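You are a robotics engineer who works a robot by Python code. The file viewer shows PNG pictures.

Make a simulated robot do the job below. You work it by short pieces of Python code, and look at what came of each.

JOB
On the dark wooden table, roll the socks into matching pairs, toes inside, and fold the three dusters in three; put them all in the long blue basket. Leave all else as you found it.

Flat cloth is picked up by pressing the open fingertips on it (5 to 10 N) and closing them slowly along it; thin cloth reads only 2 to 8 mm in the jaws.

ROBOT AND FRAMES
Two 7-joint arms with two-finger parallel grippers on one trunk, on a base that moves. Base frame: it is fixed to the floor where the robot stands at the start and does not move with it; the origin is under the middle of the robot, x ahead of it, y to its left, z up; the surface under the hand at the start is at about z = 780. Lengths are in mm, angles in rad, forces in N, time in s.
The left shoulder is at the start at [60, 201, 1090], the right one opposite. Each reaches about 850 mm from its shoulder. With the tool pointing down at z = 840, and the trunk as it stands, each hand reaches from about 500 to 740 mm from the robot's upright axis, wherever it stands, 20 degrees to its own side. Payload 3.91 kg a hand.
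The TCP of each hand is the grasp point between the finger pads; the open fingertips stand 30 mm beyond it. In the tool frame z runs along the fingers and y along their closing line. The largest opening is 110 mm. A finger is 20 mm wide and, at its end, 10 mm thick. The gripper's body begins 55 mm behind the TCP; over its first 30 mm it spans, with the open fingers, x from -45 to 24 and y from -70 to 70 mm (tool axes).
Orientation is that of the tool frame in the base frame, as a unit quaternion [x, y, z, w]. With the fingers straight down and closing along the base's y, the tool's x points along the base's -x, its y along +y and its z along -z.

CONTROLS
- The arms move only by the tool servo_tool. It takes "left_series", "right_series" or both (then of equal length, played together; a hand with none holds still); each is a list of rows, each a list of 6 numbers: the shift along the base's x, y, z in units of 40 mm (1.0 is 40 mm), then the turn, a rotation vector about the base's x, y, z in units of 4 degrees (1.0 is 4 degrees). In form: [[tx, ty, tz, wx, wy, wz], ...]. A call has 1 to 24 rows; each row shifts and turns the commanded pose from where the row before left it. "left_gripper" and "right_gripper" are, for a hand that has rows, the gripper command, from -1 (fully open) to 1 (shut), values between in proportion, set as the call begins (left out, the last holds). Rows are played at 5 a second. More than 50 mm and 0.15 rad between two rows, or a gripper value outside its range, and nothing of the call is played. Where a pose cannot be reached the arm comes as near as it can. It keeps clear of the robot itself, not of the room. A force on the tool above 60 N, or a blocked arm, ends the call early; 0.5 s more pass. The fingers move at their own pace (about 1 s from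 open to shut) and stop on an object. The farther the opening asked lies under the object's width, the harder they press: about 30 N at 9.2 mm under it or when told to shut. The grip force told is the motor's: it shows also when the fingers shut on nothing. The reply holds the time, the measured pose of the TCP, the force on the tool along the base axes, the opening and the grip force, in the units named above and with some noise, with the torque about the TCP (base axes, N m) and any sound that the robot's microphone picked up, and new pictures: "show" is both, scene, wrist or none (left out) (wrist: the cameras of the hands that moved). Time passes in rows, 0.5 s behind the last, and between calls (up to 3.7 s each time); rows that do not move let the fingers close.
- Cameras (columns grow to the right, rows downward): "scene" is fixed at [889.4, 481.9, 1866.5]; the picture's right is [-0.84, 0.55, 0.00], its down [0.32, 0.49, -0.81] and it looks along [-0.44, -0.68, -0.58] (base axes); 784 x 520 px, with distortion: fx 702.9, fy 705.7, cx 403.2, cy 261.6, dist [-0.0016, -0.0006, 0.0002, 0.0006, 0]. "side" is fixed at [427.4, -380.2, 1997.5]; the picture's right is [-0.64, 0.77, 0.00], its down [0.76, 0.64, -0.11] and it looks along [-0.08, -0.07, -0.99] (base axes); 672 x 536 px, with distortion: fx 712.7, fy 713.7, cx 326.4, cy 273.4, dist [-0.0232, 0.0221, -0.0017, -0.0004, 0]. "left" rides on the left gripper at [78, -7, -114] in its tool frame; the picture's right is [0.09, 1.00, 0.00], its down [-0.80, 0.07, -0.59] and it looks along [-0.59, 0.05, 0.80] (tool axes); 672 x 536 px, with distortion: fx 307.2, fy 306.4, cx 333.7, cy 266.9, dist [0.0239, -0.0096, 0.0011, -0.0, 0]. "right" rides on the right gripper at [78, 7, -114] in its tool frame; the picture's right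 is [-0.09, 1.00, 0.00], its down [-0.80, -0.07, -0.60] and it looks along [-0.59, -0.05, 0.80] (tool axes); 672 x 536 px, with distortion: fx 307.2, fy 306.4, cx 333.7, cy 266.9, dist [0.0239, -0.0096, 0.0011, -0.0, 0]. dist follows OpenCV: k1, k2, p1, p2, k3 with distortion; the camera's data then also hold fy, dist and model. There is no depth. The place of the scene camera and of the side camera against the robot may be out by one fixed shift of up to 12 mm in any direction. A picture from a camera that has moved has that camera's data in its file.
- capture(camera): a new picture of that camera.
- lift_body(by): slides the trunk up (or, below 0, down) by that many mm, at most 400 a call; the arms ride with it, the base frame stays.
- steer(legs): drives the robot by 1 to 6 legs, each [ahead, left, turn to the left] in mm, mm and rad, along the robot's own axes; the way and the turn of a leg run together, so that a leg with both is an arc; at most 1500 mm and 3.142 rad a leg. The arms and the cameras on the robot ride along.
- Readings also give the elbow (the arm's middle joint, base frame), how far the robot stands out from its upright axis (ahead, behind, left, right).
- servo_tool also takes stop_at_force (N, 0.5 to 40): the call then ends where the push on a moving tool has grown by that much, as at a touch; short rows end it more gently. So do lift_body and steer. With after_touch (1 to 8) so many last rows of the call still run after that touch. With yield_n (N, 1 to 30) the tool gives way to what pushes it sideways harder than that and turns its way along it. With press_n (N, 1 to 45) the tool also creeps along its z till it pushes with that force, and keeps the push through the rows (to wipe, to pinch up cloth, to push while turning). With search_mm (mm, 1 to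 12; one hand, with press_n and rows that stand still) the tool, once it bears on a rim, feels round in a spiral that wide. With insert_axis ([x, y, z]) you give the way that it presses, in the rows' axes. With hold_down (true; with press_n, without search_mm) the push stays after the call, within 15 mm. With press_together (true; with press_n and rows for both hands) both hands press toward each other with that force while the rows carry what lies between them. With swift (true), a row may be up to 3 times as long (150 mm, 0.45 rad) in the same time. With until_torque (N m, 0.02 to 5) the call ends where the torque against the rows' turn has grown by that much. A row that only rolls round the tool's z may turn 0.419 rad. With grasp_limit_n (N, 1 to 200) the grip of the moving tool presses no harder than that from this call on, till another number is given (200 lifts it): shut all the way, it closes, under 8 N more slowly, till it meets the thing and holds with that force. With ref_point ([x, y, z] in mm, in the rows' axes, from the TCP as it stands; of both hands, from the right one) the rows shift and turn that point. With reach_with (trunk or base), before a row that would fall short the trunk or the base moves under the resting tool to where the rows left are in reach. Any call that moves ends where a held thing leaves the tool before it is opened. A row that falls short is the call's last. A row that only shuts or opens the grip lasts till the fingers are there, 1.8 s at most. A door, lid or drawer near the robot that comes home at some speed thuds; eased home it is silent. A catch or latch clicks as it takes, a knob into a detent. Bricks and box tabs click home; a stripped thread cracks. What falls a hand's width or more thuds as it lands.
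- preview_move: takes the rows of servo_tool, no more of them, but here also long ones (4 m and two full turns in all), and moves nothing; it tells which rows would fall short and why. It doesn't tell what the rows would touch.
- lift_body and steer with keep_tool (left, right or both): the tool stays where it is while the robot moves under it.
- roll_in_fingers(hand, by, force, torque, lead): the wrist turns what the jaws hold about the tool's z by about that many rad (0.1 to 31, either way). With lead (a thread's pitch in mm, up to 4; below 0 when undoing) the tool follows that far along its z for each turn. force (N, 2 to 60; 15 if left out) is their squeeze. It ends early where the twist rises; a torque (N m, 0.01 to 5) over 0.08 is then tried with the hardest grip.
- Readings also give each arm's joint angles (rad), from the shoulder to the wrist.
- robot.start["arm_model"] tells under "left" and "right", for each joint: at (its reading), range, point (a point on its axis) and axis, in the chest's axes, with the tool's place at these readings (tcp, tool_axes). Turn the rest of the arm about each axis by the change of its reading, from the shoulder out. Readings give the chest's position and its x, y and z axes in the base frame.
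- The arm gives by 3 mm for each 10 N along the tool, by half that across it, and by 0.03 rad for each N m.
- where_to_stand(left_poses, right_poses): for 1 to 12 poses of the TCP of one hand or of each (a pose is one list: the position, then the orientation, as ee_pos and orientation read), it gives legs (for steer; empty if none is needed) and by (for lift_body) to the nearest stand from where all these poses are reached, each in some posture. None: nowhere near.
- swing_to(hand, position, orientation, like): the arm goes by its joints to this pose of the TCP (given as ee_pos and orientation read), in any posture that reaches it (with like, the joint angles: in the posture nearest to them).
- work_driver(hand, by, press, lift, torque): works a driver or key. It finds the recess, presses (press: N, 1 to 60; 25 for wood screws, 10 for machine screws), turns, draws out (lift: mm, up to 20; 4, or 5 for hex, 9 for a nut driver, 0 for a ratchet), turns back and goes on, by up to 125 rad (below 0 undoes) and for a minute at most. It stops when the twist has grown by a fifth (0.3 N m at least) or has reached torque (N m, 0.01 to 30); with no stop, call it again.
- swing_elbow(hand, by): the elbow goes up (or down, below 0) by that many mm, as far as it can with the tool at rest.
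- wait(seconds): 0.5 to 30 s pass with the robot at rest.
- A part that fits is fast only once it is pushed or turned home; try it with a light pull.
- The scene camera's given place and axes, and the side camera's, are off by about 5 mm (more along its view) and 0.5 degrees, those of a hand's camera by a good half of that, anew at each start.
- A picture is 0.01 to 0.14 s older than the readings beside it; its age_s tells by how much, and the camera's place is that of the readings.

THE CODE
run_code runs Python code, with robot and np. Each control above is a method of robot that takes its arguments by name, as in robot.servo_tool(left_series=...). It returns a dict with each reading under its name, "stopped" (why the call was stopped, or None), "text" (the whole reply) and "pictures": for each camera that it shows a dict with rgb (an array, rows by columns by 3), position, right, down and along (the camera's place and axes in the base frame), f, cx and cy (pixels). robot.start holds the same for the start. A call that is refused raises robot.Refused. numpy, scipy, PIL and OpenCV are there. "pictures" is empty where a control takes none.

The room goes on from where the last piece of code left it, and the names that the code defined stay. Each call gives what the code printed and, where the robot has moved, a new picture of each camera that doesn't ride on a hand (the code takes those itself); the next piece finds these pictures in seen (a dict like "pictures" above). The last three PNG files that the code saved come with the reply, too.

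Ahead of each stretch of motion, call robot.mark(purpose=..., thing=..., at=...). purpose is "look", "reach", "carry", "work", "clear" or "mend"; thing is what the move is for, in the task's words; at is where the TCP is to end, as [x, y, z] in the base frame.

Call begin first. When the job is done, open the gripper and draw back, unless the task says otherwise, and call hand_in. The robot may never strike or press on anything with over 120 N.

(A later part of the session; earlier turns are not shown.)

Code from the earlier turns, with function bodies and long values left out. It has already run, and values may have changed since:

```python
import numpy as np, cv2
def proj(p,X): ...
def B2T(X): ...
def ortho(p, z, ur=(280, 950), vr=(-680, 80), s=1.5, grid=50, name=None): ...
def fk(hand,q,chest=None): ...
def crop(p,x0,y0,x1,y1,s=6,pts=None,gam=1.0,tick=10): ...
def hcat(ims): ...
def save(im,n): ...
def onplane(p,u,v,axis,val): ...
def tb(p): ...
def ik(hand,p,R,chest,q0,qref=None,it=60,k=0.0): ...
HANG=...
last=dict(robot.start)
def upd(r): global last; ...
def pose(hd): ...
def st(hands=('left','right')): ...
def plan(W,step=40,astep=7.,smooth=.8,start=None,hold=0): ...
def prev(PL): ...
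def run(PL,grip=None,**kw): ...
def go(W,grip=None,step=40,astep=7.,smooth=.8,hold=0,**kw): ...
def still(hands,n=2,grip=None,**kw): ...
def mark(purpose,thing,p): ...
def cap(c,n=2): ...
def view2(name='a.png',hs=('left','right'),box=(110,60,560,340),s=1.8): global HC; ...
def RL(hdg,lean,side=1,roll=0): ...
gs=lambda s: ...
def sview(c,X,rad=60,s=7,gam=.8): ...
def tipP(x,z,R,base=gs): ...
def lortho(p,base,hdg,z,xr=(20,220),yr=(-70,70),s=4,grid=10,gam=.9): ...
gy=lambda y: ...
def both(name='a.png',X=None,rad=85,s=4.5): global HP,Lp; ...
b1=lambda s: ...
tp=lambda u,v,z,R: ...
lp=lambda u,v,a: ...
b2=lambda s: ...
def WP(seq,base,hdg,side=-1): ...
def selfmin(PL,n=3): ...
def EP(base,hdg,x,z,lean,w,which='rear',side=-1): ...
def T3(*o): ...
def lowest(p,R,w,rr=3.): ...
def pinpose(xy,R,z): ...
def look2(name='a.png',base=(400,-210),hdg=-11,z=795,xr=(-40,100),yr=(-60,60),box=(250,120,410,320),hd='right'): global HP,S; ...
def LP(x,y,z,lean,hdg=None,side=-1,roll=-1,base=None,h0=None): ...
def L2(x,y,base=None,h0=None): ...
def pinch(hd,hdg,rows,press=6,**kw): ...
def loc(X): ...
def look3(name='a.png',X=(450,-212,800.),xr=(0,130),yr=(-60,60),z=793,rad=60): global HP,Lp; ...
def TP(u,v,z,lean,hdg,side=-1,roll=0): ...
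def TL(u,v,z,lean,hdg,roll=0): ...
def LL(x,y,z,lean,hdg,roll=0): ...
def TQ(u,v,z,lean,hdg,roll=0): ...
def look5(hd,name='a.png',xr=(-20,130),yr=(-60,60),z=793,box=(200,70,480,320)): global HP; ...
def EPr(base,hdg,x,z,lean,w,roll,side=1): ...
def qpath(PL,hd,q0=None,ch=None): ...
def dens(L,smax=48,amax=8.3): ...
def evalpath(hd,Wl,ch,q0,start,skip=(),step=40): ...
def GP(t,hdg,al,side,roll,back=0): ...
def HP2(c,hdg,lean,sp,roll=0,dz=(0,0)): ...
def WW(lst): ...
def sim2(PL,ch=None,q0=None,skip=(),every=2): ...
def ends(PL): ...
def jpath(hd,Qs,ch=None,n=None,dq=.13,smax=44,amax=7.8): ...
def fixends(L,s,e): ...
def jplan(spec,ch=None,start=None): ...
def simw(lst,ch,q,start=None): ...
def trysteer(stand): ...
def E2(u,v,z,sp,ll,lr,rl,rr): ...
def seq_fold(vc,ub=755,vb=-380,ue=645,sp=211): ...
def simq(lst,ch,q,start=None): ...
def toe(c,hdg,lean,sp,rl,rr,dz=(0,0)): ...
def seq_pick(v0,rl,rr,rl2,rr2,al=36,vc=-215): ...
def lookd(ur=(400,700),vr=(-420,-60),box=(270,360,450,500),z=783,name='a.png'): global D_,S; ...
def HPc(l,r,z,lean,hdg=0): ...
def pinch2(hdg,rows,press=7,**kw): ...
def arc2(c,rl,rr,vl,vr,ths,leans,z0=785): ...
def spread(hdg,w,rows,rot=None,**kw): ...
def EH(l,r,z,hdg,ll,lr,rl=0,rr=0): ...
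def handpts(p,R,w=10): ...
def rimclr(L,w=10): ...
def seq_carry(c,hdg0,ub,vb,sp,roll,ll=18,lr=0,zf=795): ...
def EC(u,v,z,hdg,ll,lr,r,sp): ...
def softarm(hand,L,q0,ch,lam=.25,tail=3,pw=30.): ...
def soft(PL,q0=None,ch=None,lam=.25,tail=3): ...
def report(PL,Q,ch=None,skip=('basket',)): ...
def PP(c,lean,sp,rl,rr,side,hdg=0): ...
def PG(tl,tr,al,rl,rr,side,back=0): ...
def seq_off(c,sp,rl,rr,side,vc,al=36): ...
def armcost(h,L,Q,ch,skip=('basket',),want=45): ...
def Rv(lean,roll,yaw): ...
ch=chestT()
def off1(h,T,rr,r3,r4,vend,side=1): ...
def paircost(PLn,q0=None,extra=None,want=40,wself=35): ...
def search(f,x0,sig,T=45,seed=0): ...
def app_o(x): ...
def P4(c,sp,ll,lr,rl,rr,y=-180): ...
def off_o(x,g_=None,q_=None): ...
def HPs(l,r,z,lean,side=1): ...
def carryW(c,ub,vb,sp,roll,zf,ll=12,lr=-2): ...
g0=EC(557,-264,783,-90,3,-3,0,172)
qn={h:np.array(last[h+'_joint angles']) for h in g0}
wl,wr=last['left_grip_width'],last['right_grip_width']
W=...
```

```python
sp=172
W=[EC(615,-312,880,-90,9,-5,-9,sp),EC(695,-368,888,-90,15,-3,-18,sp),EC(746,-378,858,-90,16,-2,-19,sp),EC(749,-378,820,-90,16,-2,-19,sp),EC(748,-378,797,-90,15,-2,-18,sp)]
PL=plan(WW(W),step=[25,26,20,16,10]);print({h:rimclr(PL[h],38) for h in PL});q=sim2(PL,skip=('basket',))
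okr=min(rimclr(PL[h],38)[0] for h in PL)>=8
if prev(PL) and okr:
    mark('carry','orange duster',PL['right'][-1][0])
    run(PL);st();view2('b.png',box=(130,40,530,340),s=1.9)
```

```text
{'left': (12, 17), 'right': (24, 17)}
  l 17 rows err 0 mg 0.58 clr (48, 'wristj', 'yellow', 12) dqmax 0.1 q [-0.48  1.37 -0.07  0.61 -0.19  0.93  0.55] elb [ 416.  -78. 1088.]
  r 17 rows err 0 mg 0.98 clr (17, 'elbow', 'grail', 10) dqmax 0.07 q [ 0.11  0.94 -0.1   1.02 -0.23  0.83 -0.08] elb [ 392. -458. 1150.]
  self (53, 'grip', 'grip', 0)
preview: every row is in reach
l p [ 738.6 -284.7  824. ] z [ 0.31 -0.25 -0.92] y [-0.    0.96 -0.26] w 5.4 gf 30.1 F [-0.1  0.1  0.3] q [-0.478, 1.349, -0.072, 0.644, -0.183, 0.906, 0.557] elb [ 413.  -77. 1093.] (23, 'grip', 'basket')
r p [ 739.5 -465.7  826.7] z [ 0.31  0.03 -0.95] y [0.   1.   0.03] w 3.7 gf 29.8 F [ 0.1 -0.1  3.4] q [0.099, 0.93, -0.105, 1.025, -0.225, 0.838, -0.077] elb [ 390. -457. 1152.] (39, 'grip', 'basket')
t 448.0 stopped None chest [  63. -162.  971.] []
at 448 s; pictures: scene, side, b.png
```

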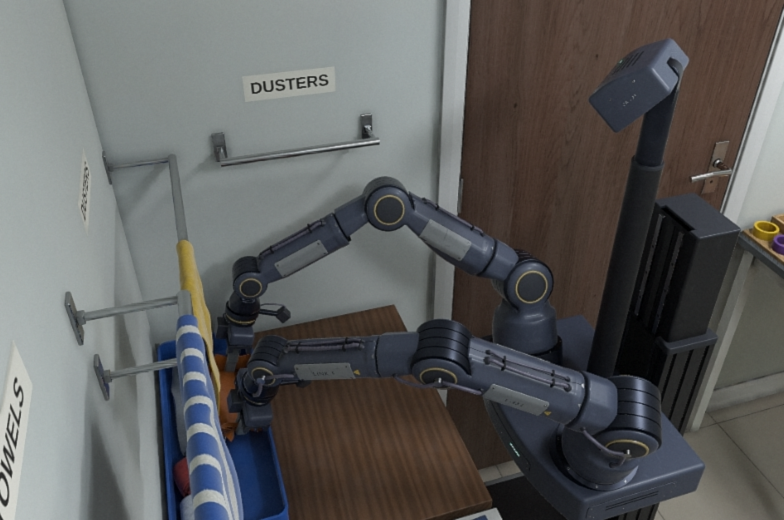

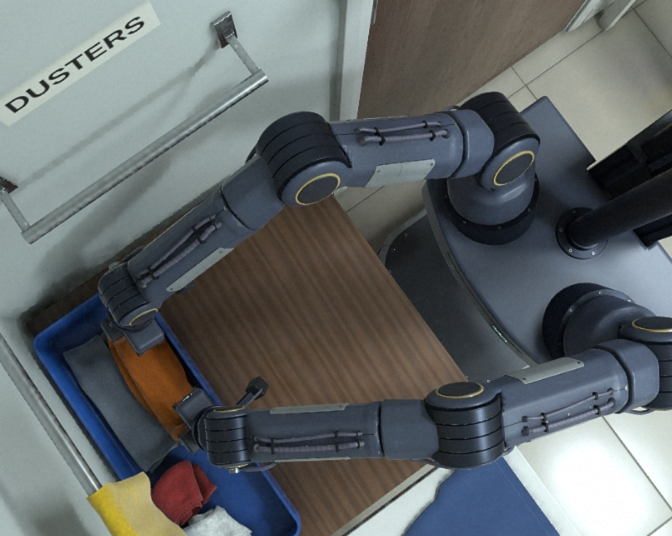

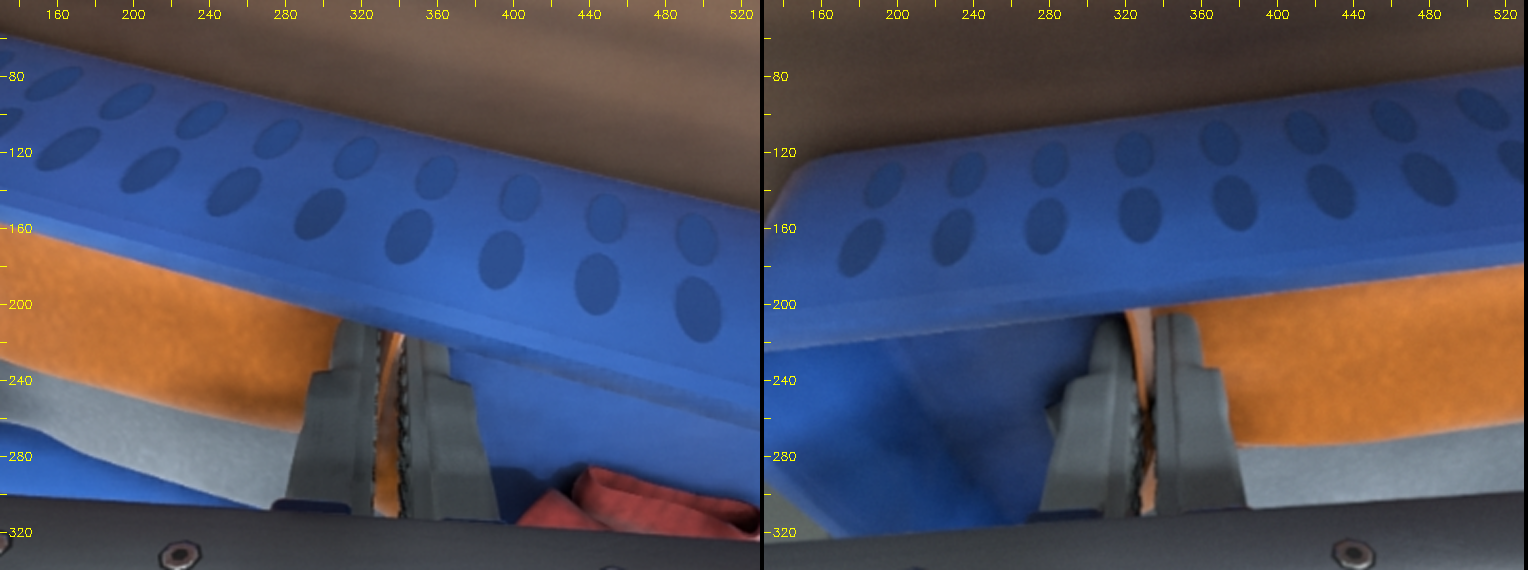

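```python
W=[EC(746,-378,815,-90,15,-2,-18,202),EC(735,-376,858,-90,14,-2,-22,208)]
mark('clear','orange duster',W[-1]['right'][0])
spread({'left':90,'right':-90},42,[7,8,0]);st()
go(WW(W),step=[10,18]);st();view2('b.png',box=(110,60,560,340),s=1.75)
D_=cap('side',4);save(hcat([crop(D_,30,270,260,536,3.4,gam=.7,tick=20),ortho(D_,790,(680,900),(-560,-180),2.6,20)]),'a.png')
```

```text
l p [ 739.2 -270.2  824.3] z [ 0.31 -0.25 -0.92] y [-0.    0.96 -0.26] w 42.3 gf 0.1 F [-0.2 -0.1  0.3] q [-0.459, 1.316, -0.07, 0.698, -0.182, 0.883, 0.538] elb [ 414.  -67. 1101.] (23, 'grip', 'basket')
r p [ 739.5 -480.3  824.9] z [ 0.3   0.03 -0.95] y [0.   1.   0.04] w 41.7 gf 0.0 F [-0.3  0.5 -0.1] q [0.129, 0.934, -0.098, 1.005, -0.218, 0.846, -0.108] elb [ 390. -464. 1149.] (37, 'grip', 'basket')
t 449.2 stopped None chest [  64. -162.  971.] []
l p [ 723.6 -264.7  884.8] z [ 0.38 -0.23 -0.9 ] y [ 0.    0.97 -0.24] w 42.3 gf 0.0 F [-0.3 -0.2  0.4] q [-0.532, 1.154, -0.117, 0.857, -0.216, 0.845, 0.597] elb [ 387.  -60. 1154.] (67, 'wristj', 'yellow')
r p [ 723.5 -481.   886.1] z [ 0.37  0.03 -0.93] y [-0.    1.    0.03] w 41.7 gf 0.0 F [ 0.   0.3 -0.6] q [0.099, 0.766, -0.096, 1.136, -0.223, 0.813, -0.101] elb [ 354. -468. 1192.] (12, 'elbow', 'grail')
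t 450.9 stopped None chest [  63. -162.  971.] []
at 451 s; pictures: scene, side, b.png, a.png
```

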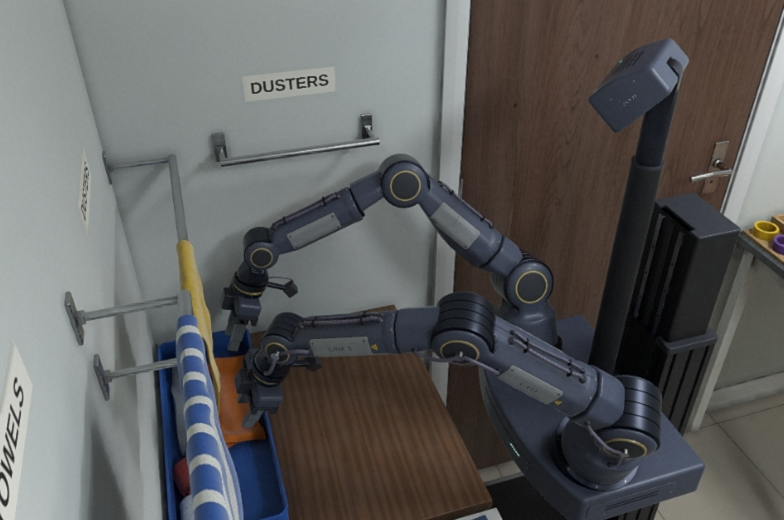

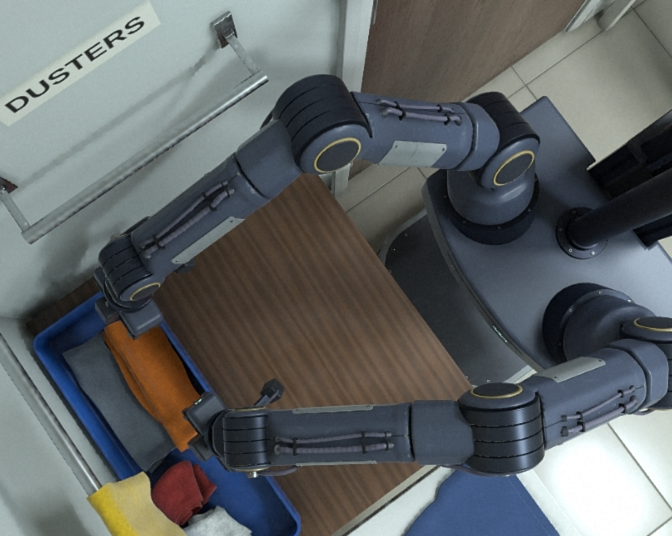

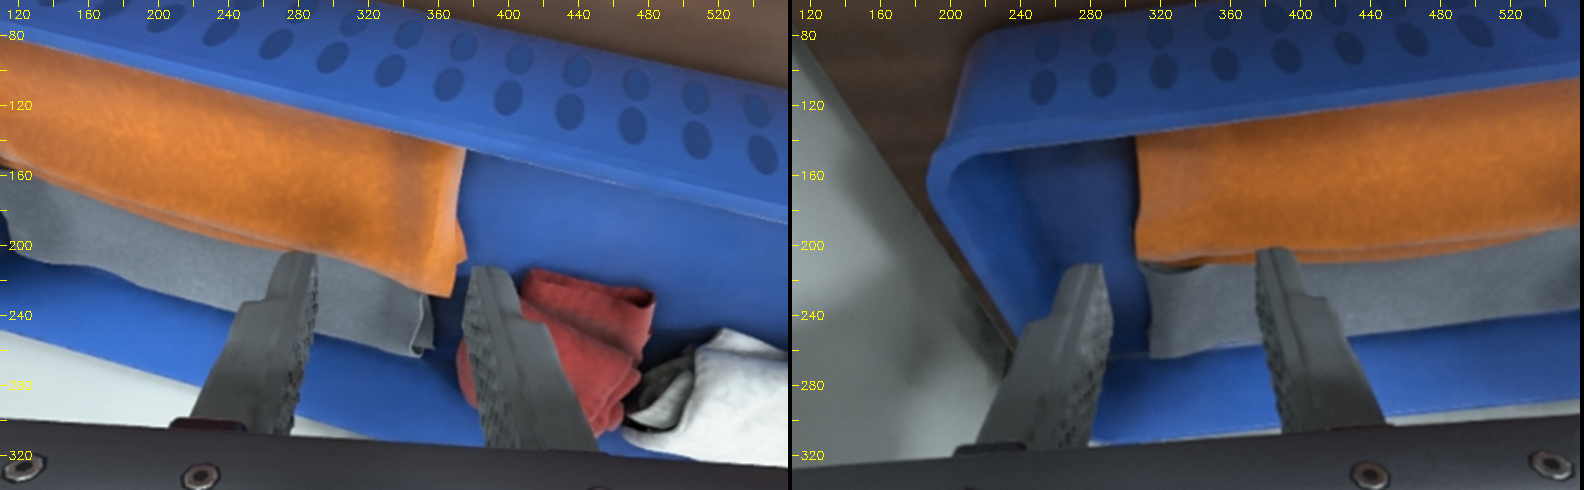

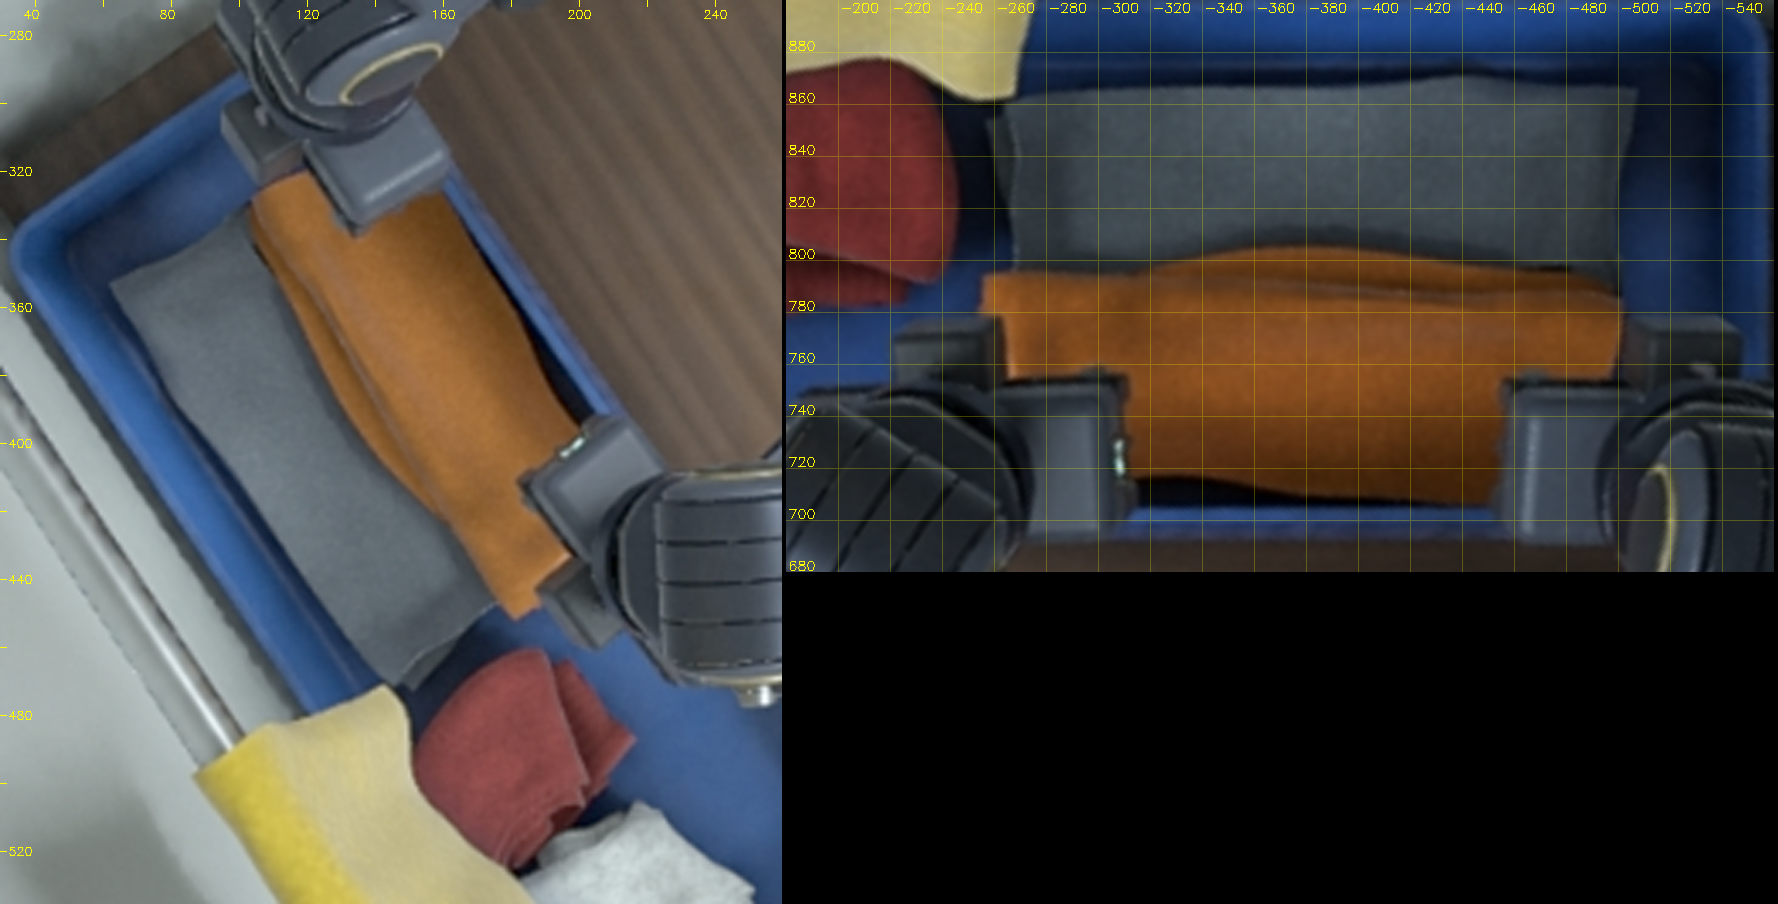

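```python
TLy=(773,-48,1143);TRy=(773,-245,1143)
def app_y(x):
    W=[{'left':tp(715+x[10],-190+x[0],935,Rv(x[11],x[1],-55)),'right':tp(715+x[9],-400+x[12],935,Rv(x[8],x[2],-55))},
       {'left':tp(700,-80+x[3],1040,Rv(x[13],x[4],-15)),'right':tp(700,-285+x[7],1040,Rv(x[6],x[5],-15))},PG(TLy,TRy,36,0,0,-1,55)]
    return paircost(plan(WW(W),step=34,astep=6.5),extra=PG(TLy,TRy,36,0,0,-1))
best=None
for x0 in([0,25,-5,0,10,-12,100,0,52,0,0,52,0,100],[0,0,-5,0,-10,-12,100,0,52,0,0,52,0,95],[0,35,-15,0,20,-20,100,0,52,0,0,52,0,100]):
    r=app_y(x0);print(round(r[0],2),r[1]);report(r[2],r[3])
    if best is None or r[0]<best[1][0]:best=(x0,r)
xa,ba=search(app_y,best[0],[15,6,6,12,6,6,6,12,6,10,10,6,15,6],T=45);report(ba[2],ba[3])
```

```text
11.86 [57, np.float64(0.45), 12, np.float64(0.48), 49]
   l 28 dq 0.12 mg 0.45 (66, 'wristj', 'yellow', 0) rim 30 [-0.2  0.8 -0.   1.7 -0.  -1.6  1.2] [ 366.   72. 1203.] maxrot 5.9
   r 28 dq 0.14 mg 0.48 (11, 'elbow', 'grail', 2) rim 31 [-0.6  0.9 -0.5  1.7  0.2 -1.5 -1.7] [ 347. -295. 1214.] maxrot 7.3
   self (49, 'cam', 'wrist', 28)
17.05 [57, np.float64(0.61), 12, np.float64(0.48), -9]
   l 28 dq 0.11 mg 0.61 (66, 'wristj', 'yellow', 0) rim 30 [-1.   1.4 -1.4  1.7  0.7 -1.2  2.2] [ 307. -209. 1106.] maxrot 6.6
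   r 28 dq 0.14 mg 0.48 (11, 'elbow', 'grail', 2) rim 31 [-0.6  0.9 -0.4  1.7  0.2 -1.5 -1.7] [ 347. -296. 1214.] maxrot 7.4
   self (-9, 'elbow', 'upper', 24)
12.27 [57, np.float64(0.52), 10, np.float64(0.44), 49]
   l 30 dq 0.11 mg 0.52 (66, 'wristj', 'yellow', 0) rim 30 [ 0.2  0.9  0.6  1.7 -0.3 -1.5  0.8] [ 387.  169. 1138.] maxrot 5.7
   r 30 dq 0.11 mg 0.44 (10, 'elbow', 'grail', 2) rim 31 [-0.2  0.9  0.1  1.7 -0.  -1.6 -2.1] [ 374. -389. 1195.] maxrot 6.8
   self (49, 'cam', 'wrist', 30)
246 evals [-83.0, 27.0, -5.0, -49.0, 13.0, -15.0, 109.0, 43.0, 59.0, 120.0, 19.0, 55.0, 49.0, 107.0] 11.25 [57, np.float64(0.45), 17, np.float64(0.51), 46]
   l 28 dq 0.13 mg 0.45 (66, 'wristj', 'yellow', 0) rim 30 [-0.3  0.8 -0.1  1.7  0.  -1.6  1.2] [ 362.   55. 1209.] maxrot 6.1
   r 28 dq 0.16 mg 0.51 (13, 'elbow', 'grail', 0) rim 31 [-0.7  1.  -0.6  1.7  0.3 -1.5 -1.6] [ 338. -261. 1211.] maxrot 7.6
   self (44, 'grip', 'grip', 8)
at 451 s; pictures: none, as the robot has not moved
```

```python
ba=app_y([10,25,-6,0,10,-12,100,0,52,5,0,52,25,100]);report(ba[2],ba[3]);PL=ba[2];q=sim2(PL,skip=('basket',))
if prev({h:L[:20] for h,L in PL.items()}) and ba[1][2]>=11:
    mark('reach','yellow duster',PL['right'][-1][0])
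    run(PL,{'left':44,'right':44});st();view2('a.png',box=(110,0,560,340),s=1.75)
```

```text
l 28 dq 0.12 mg 0.45 (66, 'wristj', 'yellow', 0) rim 30 [-0.2  0.8  0.   1.7 -0.  -1.6  1.2] [ 367.   77. 1201.] maxrot 5.9
   r 28 dq 0.14 mg 0.49 (12, 'elbow', 'grail', 2) rim 31 [-0.6  0.9 -0.5  1.7  0.3 -1.5 -1.7] [ 344. -282. 1213.] maxrot 7.4
   self (49, 'cam', 'wrist', 28)
  l 28 rows err 0 mg 0.45 clr (66, 'wristj', 'yellow', 0) dqmax 0.12 q [-0.18  0.83  0.03  1.72 -0.05 -1.56  1.16] elb [ 367.   78. 1201.]
  r 28 rows err 0 mg 0.51 clr (12, 'elbow', 'grail', 2) dqmax 0.14 q [-0.7   0.98 -0.63  1.69  0.32 -1.5  -1.62] elb [ 337. -259. 1211.]
  self (49, 'cam', 'wrist', 28)
preview: every row is in reach
l p [ 703.7  -47.2 1093.2] z [0.81 0.   0.59] y [ 0.59 -0.   -0.81] w 42.3 gf 0.0 F [-0.4  0.4  0.6] q [-0.18, 0.822, 0.026, 1.721, -0.045, -1.562, 1.157] elb [ 364.   78. 1202.] (97, 'grip', 'towel')
r p [ 703.6 -243.9 1093.5] z [0.81 0.01 0.59] y [ 0.59  0.   -0.81] w 44.7 gf 0.1 F [0.4 0.4 0. ] q [-0.67, 0.955, -0.585, 1.693, 0.29, -1.508, -1.641] elb [ 337. -268. 1213.] (113, 'grip', 'yellow')
t 457.2 stopped None chest [  63. -161.  971.] []
at 457 s; pictures: scene, side, a.png
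```

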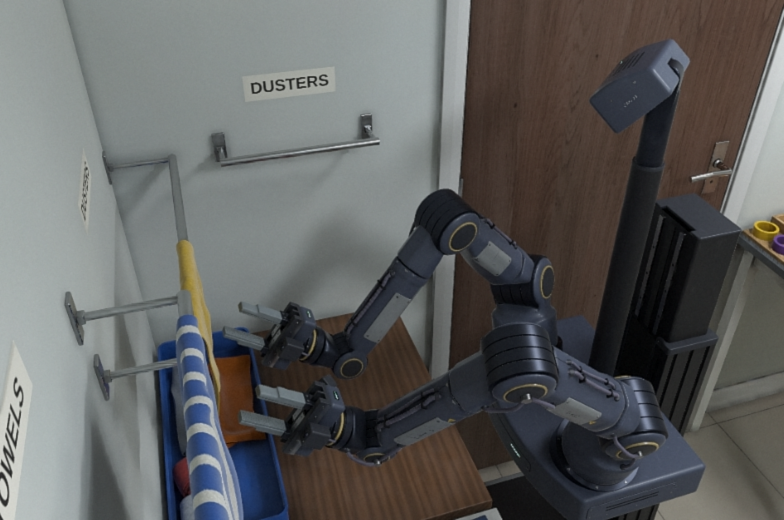

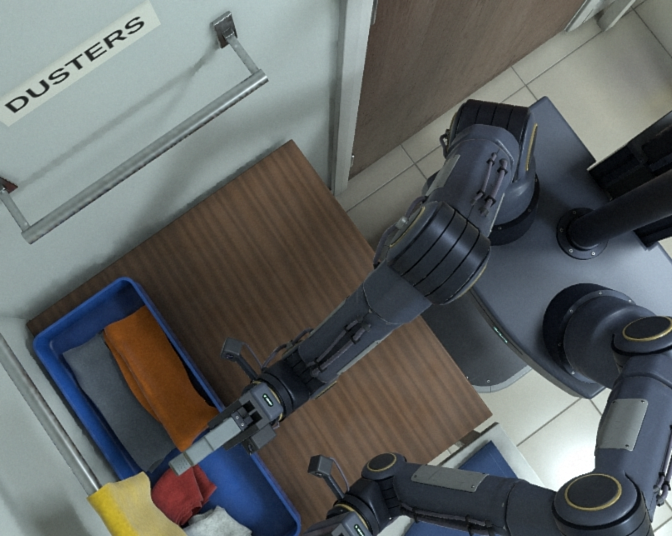

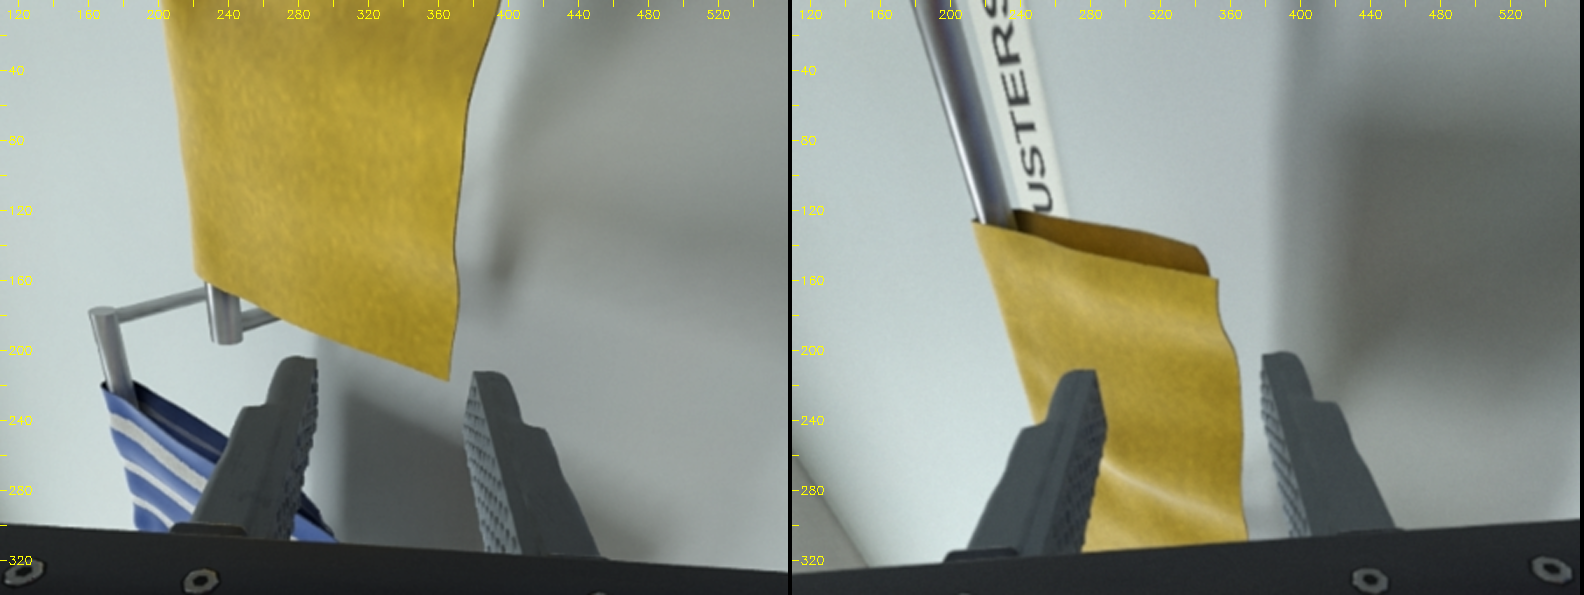

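```python
HC={h:cap(h,4) for h in('left','right')};L_,R_=HC['left'],HC['right'];D_=cap('side',5);S=cap('scene',6)
print('yellow R',T3((R_,353,159),(D_,143,471.5)))
for z in(1112,1118,1124):
    X=np.array([onplane(D_,u,v,2,z) for u,v in[(143,471.5),(148,480),(150,492),(152,503),(160,515),(178,530)]]);print(z,X[:,:2].round().tolist(),proj(R_,np.array([tb(x) for x in X])).round().tolist())
C=[onplane(L_,366,217,0,u) for u in(750,760,770,780)];print(np.array(C),proj(S,np.array([tb(x) for x in C])).round(1))
print('back flap R',[onplane(R_,341,140,0,u).tolist() for u in(785,792,800)])
save(hcat([crop(S,180,280,250,430,6,gam=.7,pts=np.array([tb(x) for x in C])),crop(L_,320,0,420,240,3.7,gam=.8),crop(R_,290,120,390,320,4.4,gam=.8)]),'a.png')
```

```text
yellow R (array([ 765.5, -263.2, 1122.6]), [0.9, 0.9])
1112 [[768.0, -263.0], [769.0, -251.0], [775.0, -238.0], [780.0, -225.0], [780.0, -208.0], [773.0, -181.0]] [[371.0, 162.0], [372.0, 182.0], [377.0, 198.0], [381.0, 212.0], [381.0, 234.0], [376.0, 270.0]]
1118 [[767.0, -262.0], [767.0, -251.0], [773.0, -238.0], [778.0, -226.0], [779.0, -208.0], [771.0, -182.0]] [[361.0, 162.0], [362.0, 181.0], [368.0, 198.0], [372.0, 211.0], [373.0, 233.0], [368.0, 268.0]]
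1124 [[765.0, -262.0], [766.0, -251.0], [771.0, -238.0], [777.0, -226.0], [777.0, -209.0], [769.0, -182.0]] [[350.0, 162.0], [352.0, 181.0], [358.0, 197.0], [363.0, 210.0], [364.0, 232.0], [360.0, 267.0]]
[[ 750.   -45.3 1105.2]
 [ 760.   -39.7 1110.2]
 [ 770.   -34.1 1115.3]
 [ 780.   -28.5 1120.3]] [[233.3 409.6]
 [226.2 411.6]
 [219.  413.6]
 [211.7 415.7]]
back flap R [[785.0, -267.9, 1144.3], [792.0, -265.6, 1149.4], [800.0, -263.0, 1155.2]]
at 457 s; pictures: a.png
```

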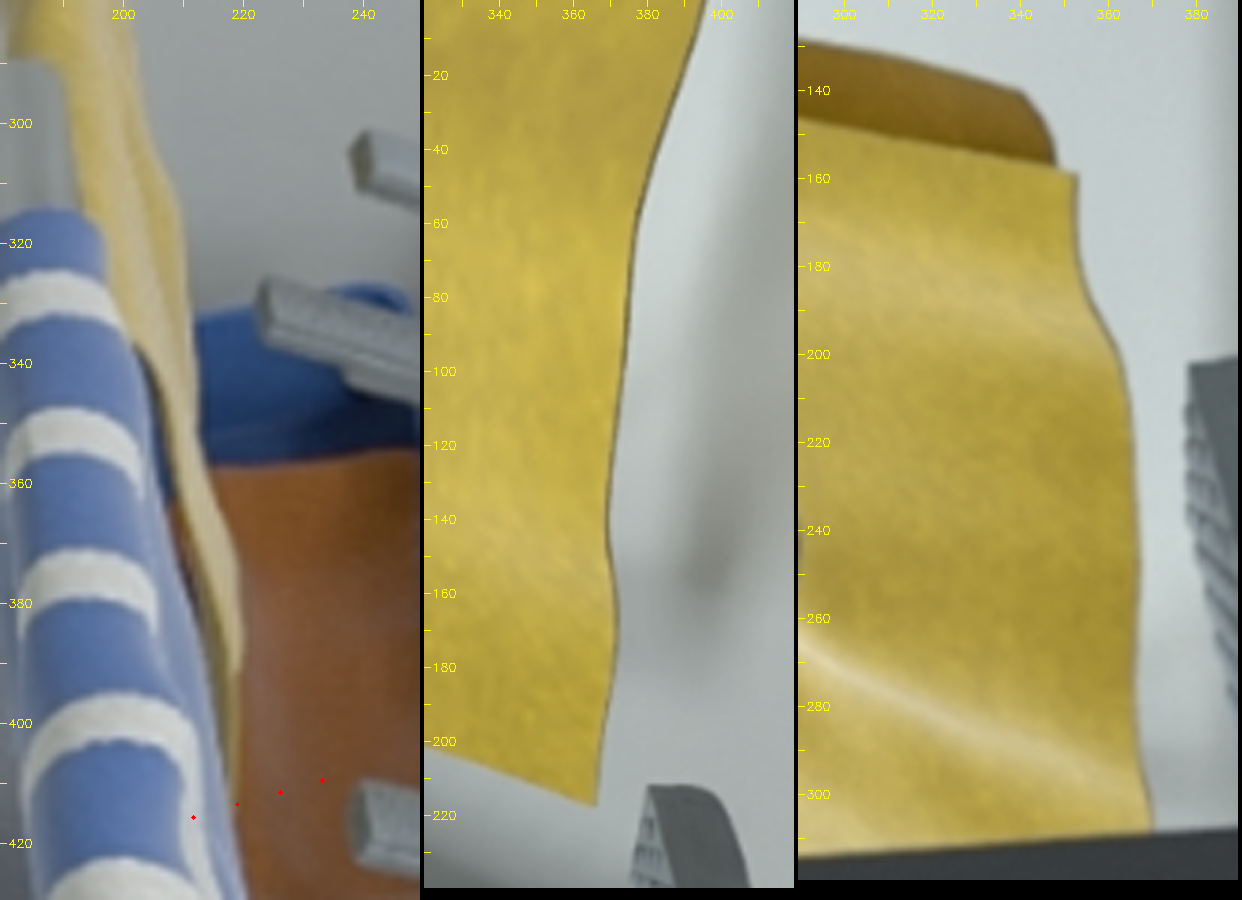

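```python
TLy=(780,-51,1136.5);TRy=(777.5,-246,1142.5)
g=PG(TLy,TRy,36,0,0,-1);qg={h:ik(h,*g[h],ch,last[h+'_joint angles'])[0] for h in g}
def off_y(x,g_=None,q_=None):
    W=[P4((715,-149,1138),198,110,110,0,0,0),P4((602,-155,1118),202,x[0],x[1],x[2],x[3],0),P4((597,-185,1098),203,x[4],x[5],x[6],x[7],0),P4((612,-215,1062),204,28,28,x[8],x[9],0),P4((630,-230,1042),204,18,18,0,0,0)]
    return paircost(plan(WW(W),step=25,astep=6,start=g_ or g),q_ or qg)
HANG.pop('yellow')
xo,bo=search(off_y,[75,75,6,-8,52,52,10,-10,3,-3],[6,6,4,4,6,6,4,4,3,3],T=35);report(bo[2],bo[3])
```

```text
206 evals [76.0, 57.0, -25.0, -28.0, 60.0, 47.0, -21.0, -23.0, -14.0, -13.0] 9.42 [79, np.float64(0.52), 49, np.float64(0.67), 44]
   l 29 dq 0.13 mg 0.52 (58, 'grip', 'towel', 0) rim 175 [-0.3  0.7  0.5  1.1  2.3 -1.4 -0.8] [ 327.   81. 1236.] maxrot 5.9
   r 29 dq 0.16 mg 0.67 (51, 'elbow', 'rwall', 14) rim 182 [-0.7  0.5 -0.7  1.3 -0.   1.2 -1.5] [ 247. -354. 1285.] maxrot 5.8
   self (44, 'cam', 'grip', 22)
at 457 s; pictures: none, as the robot has not moved
```

```python
def off_y2(x,g_=None,q_=None):
    r=off_y(x,g_,q_);pen=sum(5 for h in r[3] if r[3][h][-1][5]<0)+.01*np.abs(np.array(x)[[2,3,6,7,8,9]]).sum()
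    return (r[0]+pen,)+tuple(r[1:])
r=off_y2([75,75,6,-8,52,52,10,-10,3,-3]);print(r[0],r[1]);report(r[2],r[3])
xo,bo=search(off_y2,[75,75,6,-8,52,52,10,-10,3,-3],[5,5,3,3,5,5,3,3,2,2],T=30);report(bo[2],bo[3])
```

```text
19.254360297954552 [79, np.float64(0.41), 51, np.float64(0.52), 50]
   l 24 dq 0.28 mg 0.41 (58, 'grip', 'towel', 0) rim 175 [-0.3  0.7  0.3  1.1  2.5 -1.4 -0.9] [ 315.   68. 1247.] maxrot 10.5
   r 24 dq 0.27 mg 0.52 (52, 'elbow', 'rwall', 14) rim 182 [-0.9  0.6 -1.   1.3  0.2  1.2 -1.6] [ 246. -314. 1282.] maxrot 12.7
   self (47, 'cam', 'wrist', 0)
187 evals [73.0, 63.0, -11.0, -21.0, 60.0, 57.0, -6.0, -16.0, -4.0, -8.0] 15.44 [80, np.float64(0.45), 54, np.float64(0.64), 50]
   l 26 dq 0.15 mg 0.45 (58, 'grip', 'towel', 0) rim 175 [-0.3  0.7  0.4  1.1  2.4 -1.4 -0.9] [ 320.   73. 1243.] maxrot 6.6
   r 26 dq 0.16 mg 0.64 (51, 'elbow', 'rwall', 12) rim 182 [-0.8  0.5 -0.8  1.3 -0.   1.2 -1.5] [ 246. -349. 1285.] maxrot 6.6
   self (47, 'cam', 'wrist', 0)
at 457 s; pictures: none, as the robot has not moved
```

```python
def off_y(x,g_=None,q_=None):
    W=[P4((715,-149,1138),198,110,110,x[2]/2,x[3]/2,0),P4((602,-150,1118),202,x[0],x[1],x[2],x[3],0),P4((597,-165,1098),203,x[4],x[5],x[6],x[7],0),P4((612,-205,1062),204,28,28,x[8],x[9],0),P4((630,-225,1042),204,18,18,0,0,0)]
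    return paircost(plan(WW(W),step=25,astep=6,start=g_ or g),q_ or qg)
best=None
for x0 in([70,66,18,-18,50,52,22,-16,10,-6],[60,63,22,-20,45,50,22,-16,10,-6],[75,65,15,-20,55,55,30,-16,15,-8]):
    r=off_y2(x0);print(round(r[0],2),r[1],r[3]['left'][-1].round(1))
    if best is None or r[0]<best[1][0]:best=(x0,r)
xo,bo=search(off_y2,best[0],[4,4,3,3,4,4,3,3,2,2],T=30);report(bo[2],bo[3]);sim2(bo[2],q0=qg,skip=('basket',))
```

```text
10.59 [74, np.float64(0.59), 49, np.float64(0.62), 56] [-0.6  0.6 -0.2  1.1 -0.4  1.3  2.1]
10.5 [72, np.float64(0.63), 49, np.float64(0.64), 56] [-0.6  0.6 -0.1  1.1 -0.4  1.3  2.1]
10.97 [75, np.float64(0.54), 48, np.float64(0.63), 56] [-0.7  0.6 -0.3  1.1 -0.3  1.3  2.1]
166 evals [60.0, 55.0, 21.0, -19.0, 50.0, 49.0, 15.0, -17.0, 6.0, -7.0] 10.38 [74, np.float64(0.63), 57, np.float64(0.68), 56]
   l 25 dq 0.16 mg 0.63 (58, 'grip', 'towel', 0) rim 175 [-0.6  0.6 -0.1  1.1 -0.4  1.3  2.1] [ 286.   30. 1266.] maxrot 7.7
   r 25 dq 0.17 mg 0.68 (58, 'elbow', 'rwall', 14) rim 182 [-0.8  0.5 -0.8  1.3 -0.   1.2 -1.5] [ 247. -348. 1285.] maxrot 6.3
   self (47, 'cam', 'wrist', 0)
  l 25 rows err 0 mg 0.63 clr (58, 'grip', 'towel', 0) dqmax 0.17 q [-0.58  0.63 -0.08  1.12 -0.42  1.3   2.12] elb [ 288.   35. 1265.]
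  r 25 rows err 0 mg 0.68 clr (59, 'elbow', 'rwall', 14) dqmax 0.17 q [-0.78  0.55 -0.8   1.25  0.02  1.2  -1.51] elb [ 246. -343. 1285.]
  self (47, 'cam', 'wrist', 0)
at 457 s; pictures: none, as the robot has not moved
```

```python
PB=plan(WW([g]),step=20,smooth=.5)
mark('reach','yellow duster',PB['right'][-1][0])
run(PB);still(['left','right'],1,{'left':0,'right':0});st()
view2('a.png',box=(170,80,470,330),s=2.5)
```

```text
l p [ 755.7  -51.6 1118.7] z [0.81 0.   0.59] y [ 0.59 -0.   -0.81] w 1.9 gf 30.1 F [-0.8  0.2  0.6] q [-0.183, 0.869, 0.035, 1.499, -0.044, -1.384, 1.155] elb [ 375.   71. 1192.] (60, 'grip', 'towel')
r p [ 754.  -245.9 1124.6] z [ 0.81 -0.01  0.59] y [ 0.59 -0.   -0.81] w 1.9 gf 29.7 F [-0.   0.4  0.1] q [-0.627, 0.976, -0.592, 1.478, 0.29, -1.328, -1.669] elb [ 347. -273. 1205.] (141, 'grip', 'brail')
t 459.7 stopped None chest [  63. -161.  971.] []
at 460 s; pictures: scene, side, a.png
```

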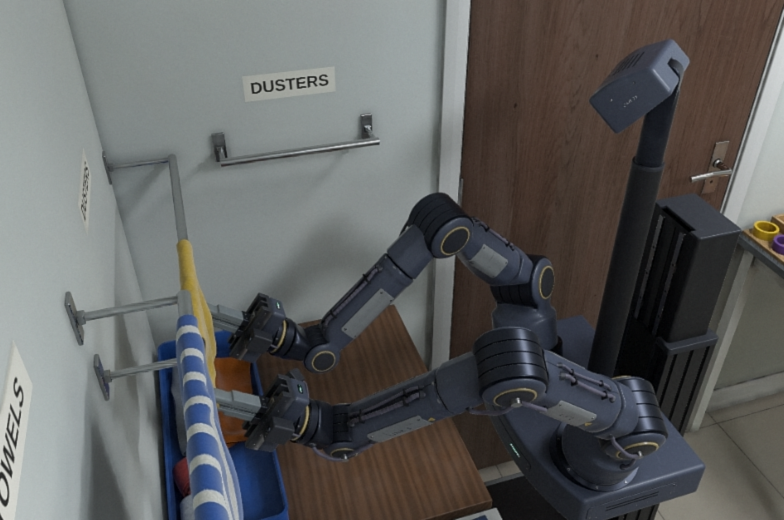

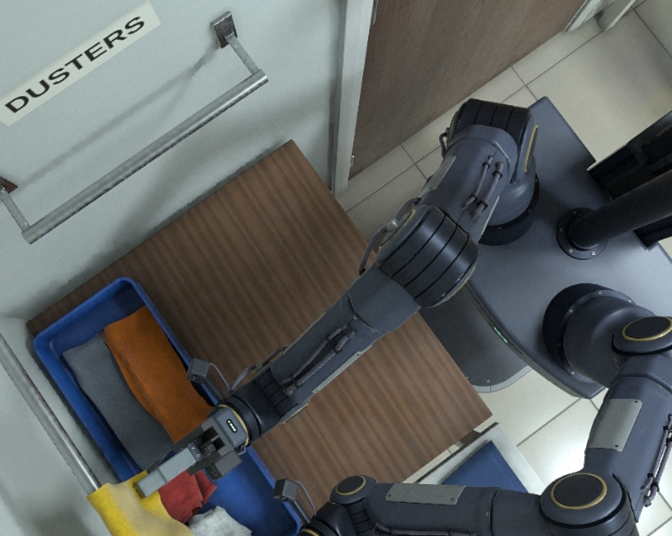

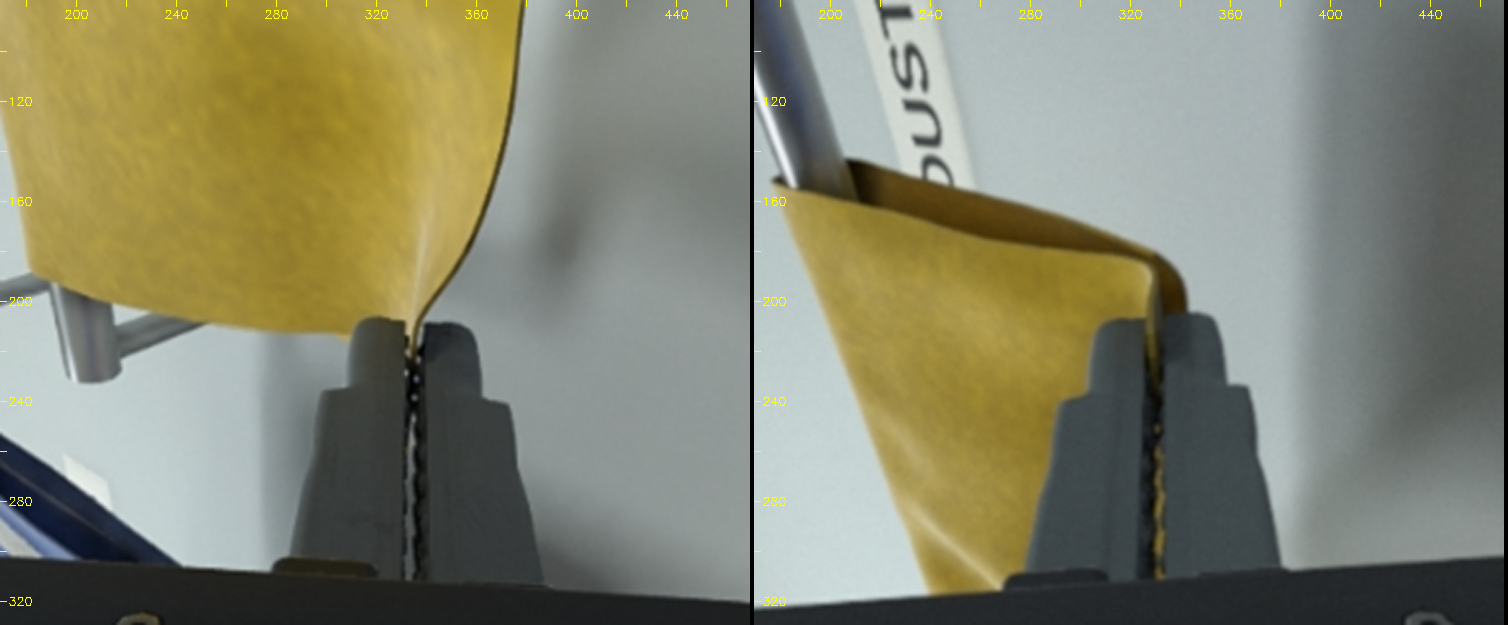

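```python
def off_y(x,g_=None,q_=None):
    W=[P4((715,-149,1138),195,110,110,x[2]/2,x[3]/2,0),P4((602,-150,1118),194,x[0],x[1],x[2],x[3],0),P4((597,-165,1098),195,x[4],x[5],x[6],x[7],0),P4((612,-205,1062),200,28,28,x[8],x[9],0),P4((630,-225,1042),203,18,18,0,0,0)]
    return paircost(plan(WW(W),step=25,astep=6,start=g_ or g),q_ or qg)
cur={h:pose(h) for h in('left','right')};qc={h:np.array(last[h+'_joint angles']) for h in cur}
bo=off_y(xo,cur,qc);PL=bo[2];report(bo[2],bo[3]);q=sim2(PL,skip=('basket',))
if min(q[h][5] for h in q)>0 and prev({h:L[:22] for h,L in PL.items()}):
    mark('carry','yellow duster',PL['right'][-1][0])
    run(PL);st();view2('a.png',box=(130,0,560,340),s=1.75)
```

```text
l 25 dq 0.17 mg 0.63 (59, 'grip', 'towel', 0) rim 175 [-0.6  0.6 -0.1  1.1 -0.4  1.3  2.1] [ 286.   29. 1266.] maxrot 7.8
   r 25 dq 0.17 mg 0.68 (60, 'elbow', 'rwall', 14) rim 182 [-0.8  0.5 -0.8  1.3 -0.   1.2 -1.5] [ 247. -347. 1285.] maxrot 6.4
   self (45, 'cam', 'wrist', 0)
  l 25 rows err 0 mg 0.63 clr (59, 'grip', 'towel', 0) dqmax 0.17 q [-0.58  0.63 -0.09  1.12 -0.42  1.3   2.12] elb [ 288.   34. 1265.]
  r 25 rows err 0 mg 0.68 clr (61, 'elbow', 'rwall', 14) dqmax 0.17 q [-0.79  0.55 -0.81  1.25  0.02  1.2  -1.52] elb [ 246. -342. 1285.]
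  self (45, 'cam', 'wrist', 0)
preview: every row is in reach
l p [ 620.7 -123.7 1071. ] z [ 0.31 -0.01 -0.95] y [-0.95  0.   -0.31] w 1.9 gf 30.0 F [-0.3 -0.2  0.4] q [-0.497, 0.618, 0.054, 1.126, -0.497, 1.319, 2.159] elb [ 293.   47. 1263.] (126, 'grip', 'brail')
r p [ 620.9 -327.1 1070.9] z [ 0.31  0.   -0.95] y [-0.95  0.01 -0.31] w 1.9 gf 29.6 F [-0.1  0.4 -0.7] q [-0.785, 0.543, -0.794, 1.255, 0.009, 1.194, -1.499] elb [ 243. -346. 1286.] (109, 'cam', 'grail')
t 466.6 stopped None chest [  63. -161.  972.] []
at 467 s; pictures: scene, side, a.png
```

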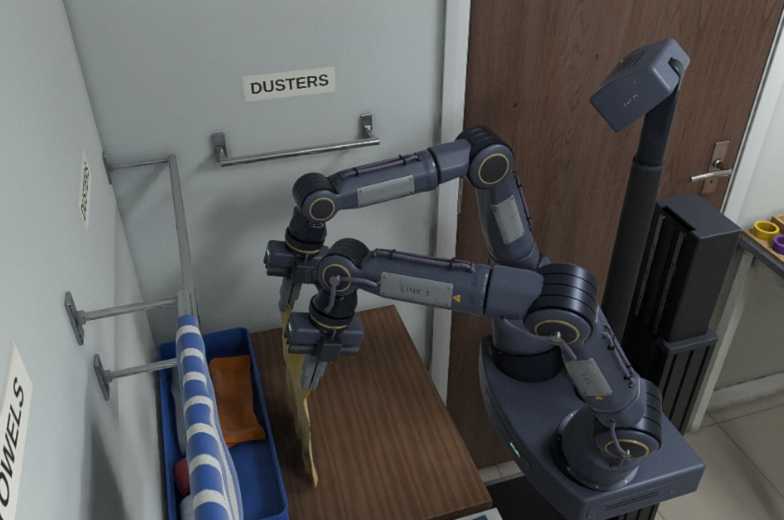

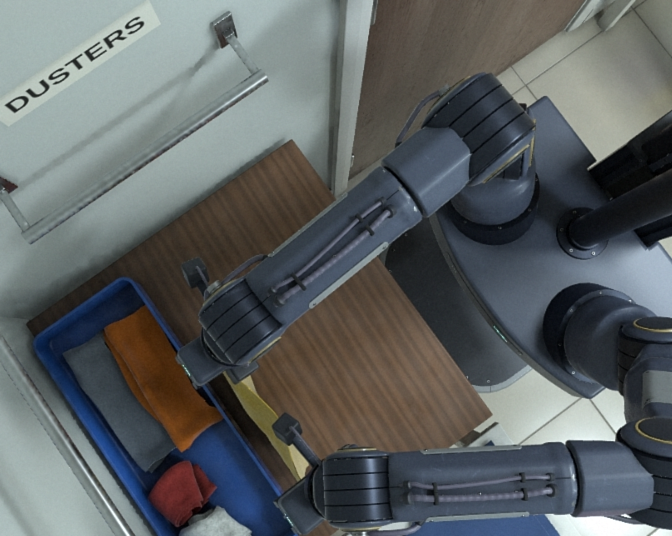

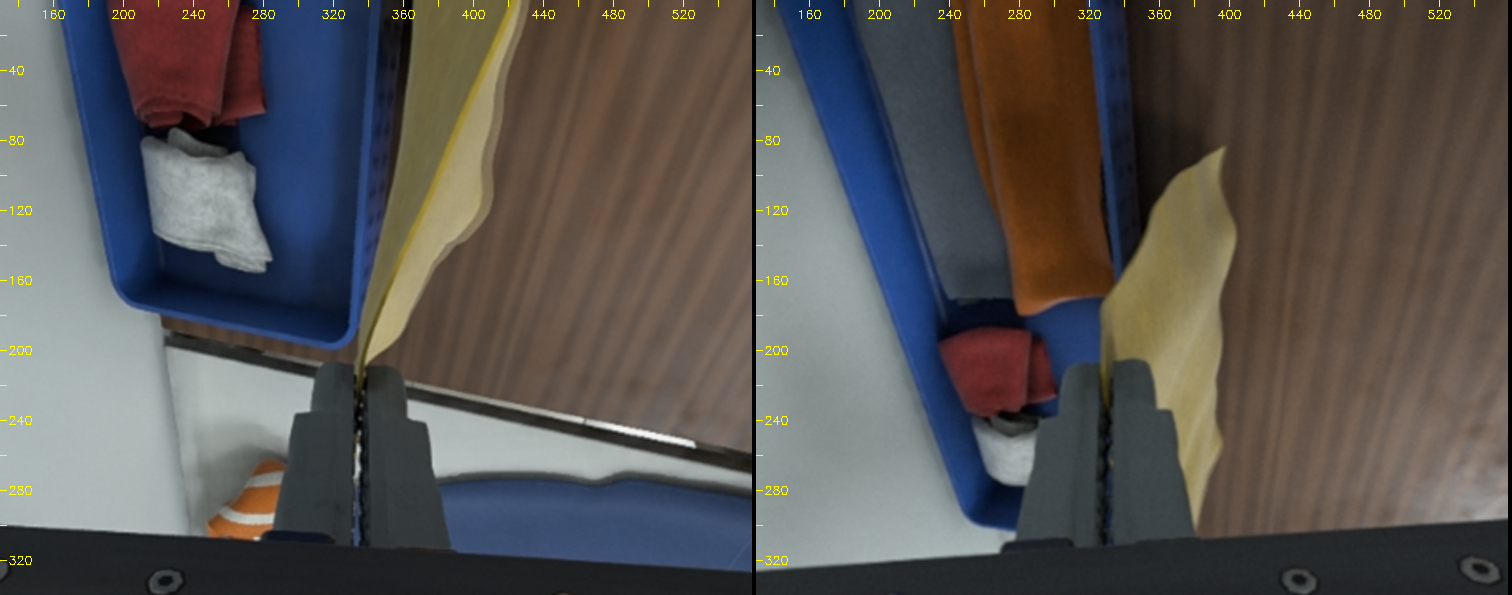

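```python
SD={'left':-1,'right':-1};vc=-228;sp=206
W1=[HP2((570,vc,1018),0,14,sp),HP2((525,vc,995),0,10,sp),HP2((467,vc,948),0,5,sp)]
W2=[HP2((513,vc,943),0,2,sp),HP2((565,vc,899),0,-3,sp),HP2((638,vc,858),0,-4,sp),HP2((611,vc,862),0,3,sp),HP2((579,vc,850),0,9,sp),HP2((556,vc,825),0,14,sp),HP2((543,vc,797),0,18,sp)]
sim2(plan(WW(W1+W2),step=20))
PL=plan(WW(W1),step=22)
mark('work','yellow duster',PL['right'][-1][0])
run(PL);st();lookd(box=(270,340,450,510));view2('b.png',box=(100,0,500,340),s=1.7)
```

```text
l 28 rows err 0 mg 0.42 clr (81, 'grip', 'table', 28) dqmax 0.17 q [-0.6   0.73 -0.18  1.86 -0.69  0.53  2.59] elb [ 309.    8. 1251.]
  r 28 rows err 0 mg 0.66 clr (81, 'grip', 'table', 28) dqmax 0.16 q [-0.7   0.66 -0.73  1.99  0.15  0.34 -1.61] elb [ 281. -327. 1268.]
  self (57, 'cam', 'grip', 0)
l p [ 464.5 -124.7  978. ] z [ 0.09  0.   -1.  ] y [-1.   -0.   -0.09] w 1.9 gf 29.9 F [ 0.2 -0.1  0.3] q [-0.56, 0.407, 0.068, 1.737, -0.396, 1.168, 2.37] elb [ 234.   80. 1288.] (231, 'upper', 'table')
r p [ 463.8 -331.2  978.1] z [ 0.08 -0.   -1.  ] y [-1.   -0.   -0.08] w 1.9 gf 30.2 F [-0.1  0.3 -0.6] q [-1.045, 0.271, -0.873, 1.864, -0.176, 1.087, -1.314] elb [ 166. -400. 1304.] (116, 'elbow', 'rwall')
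t 469.5 stopped None chest [  62. -161.  971.] []
at 470 s; pictures: scene, side, a.png, b.png
```

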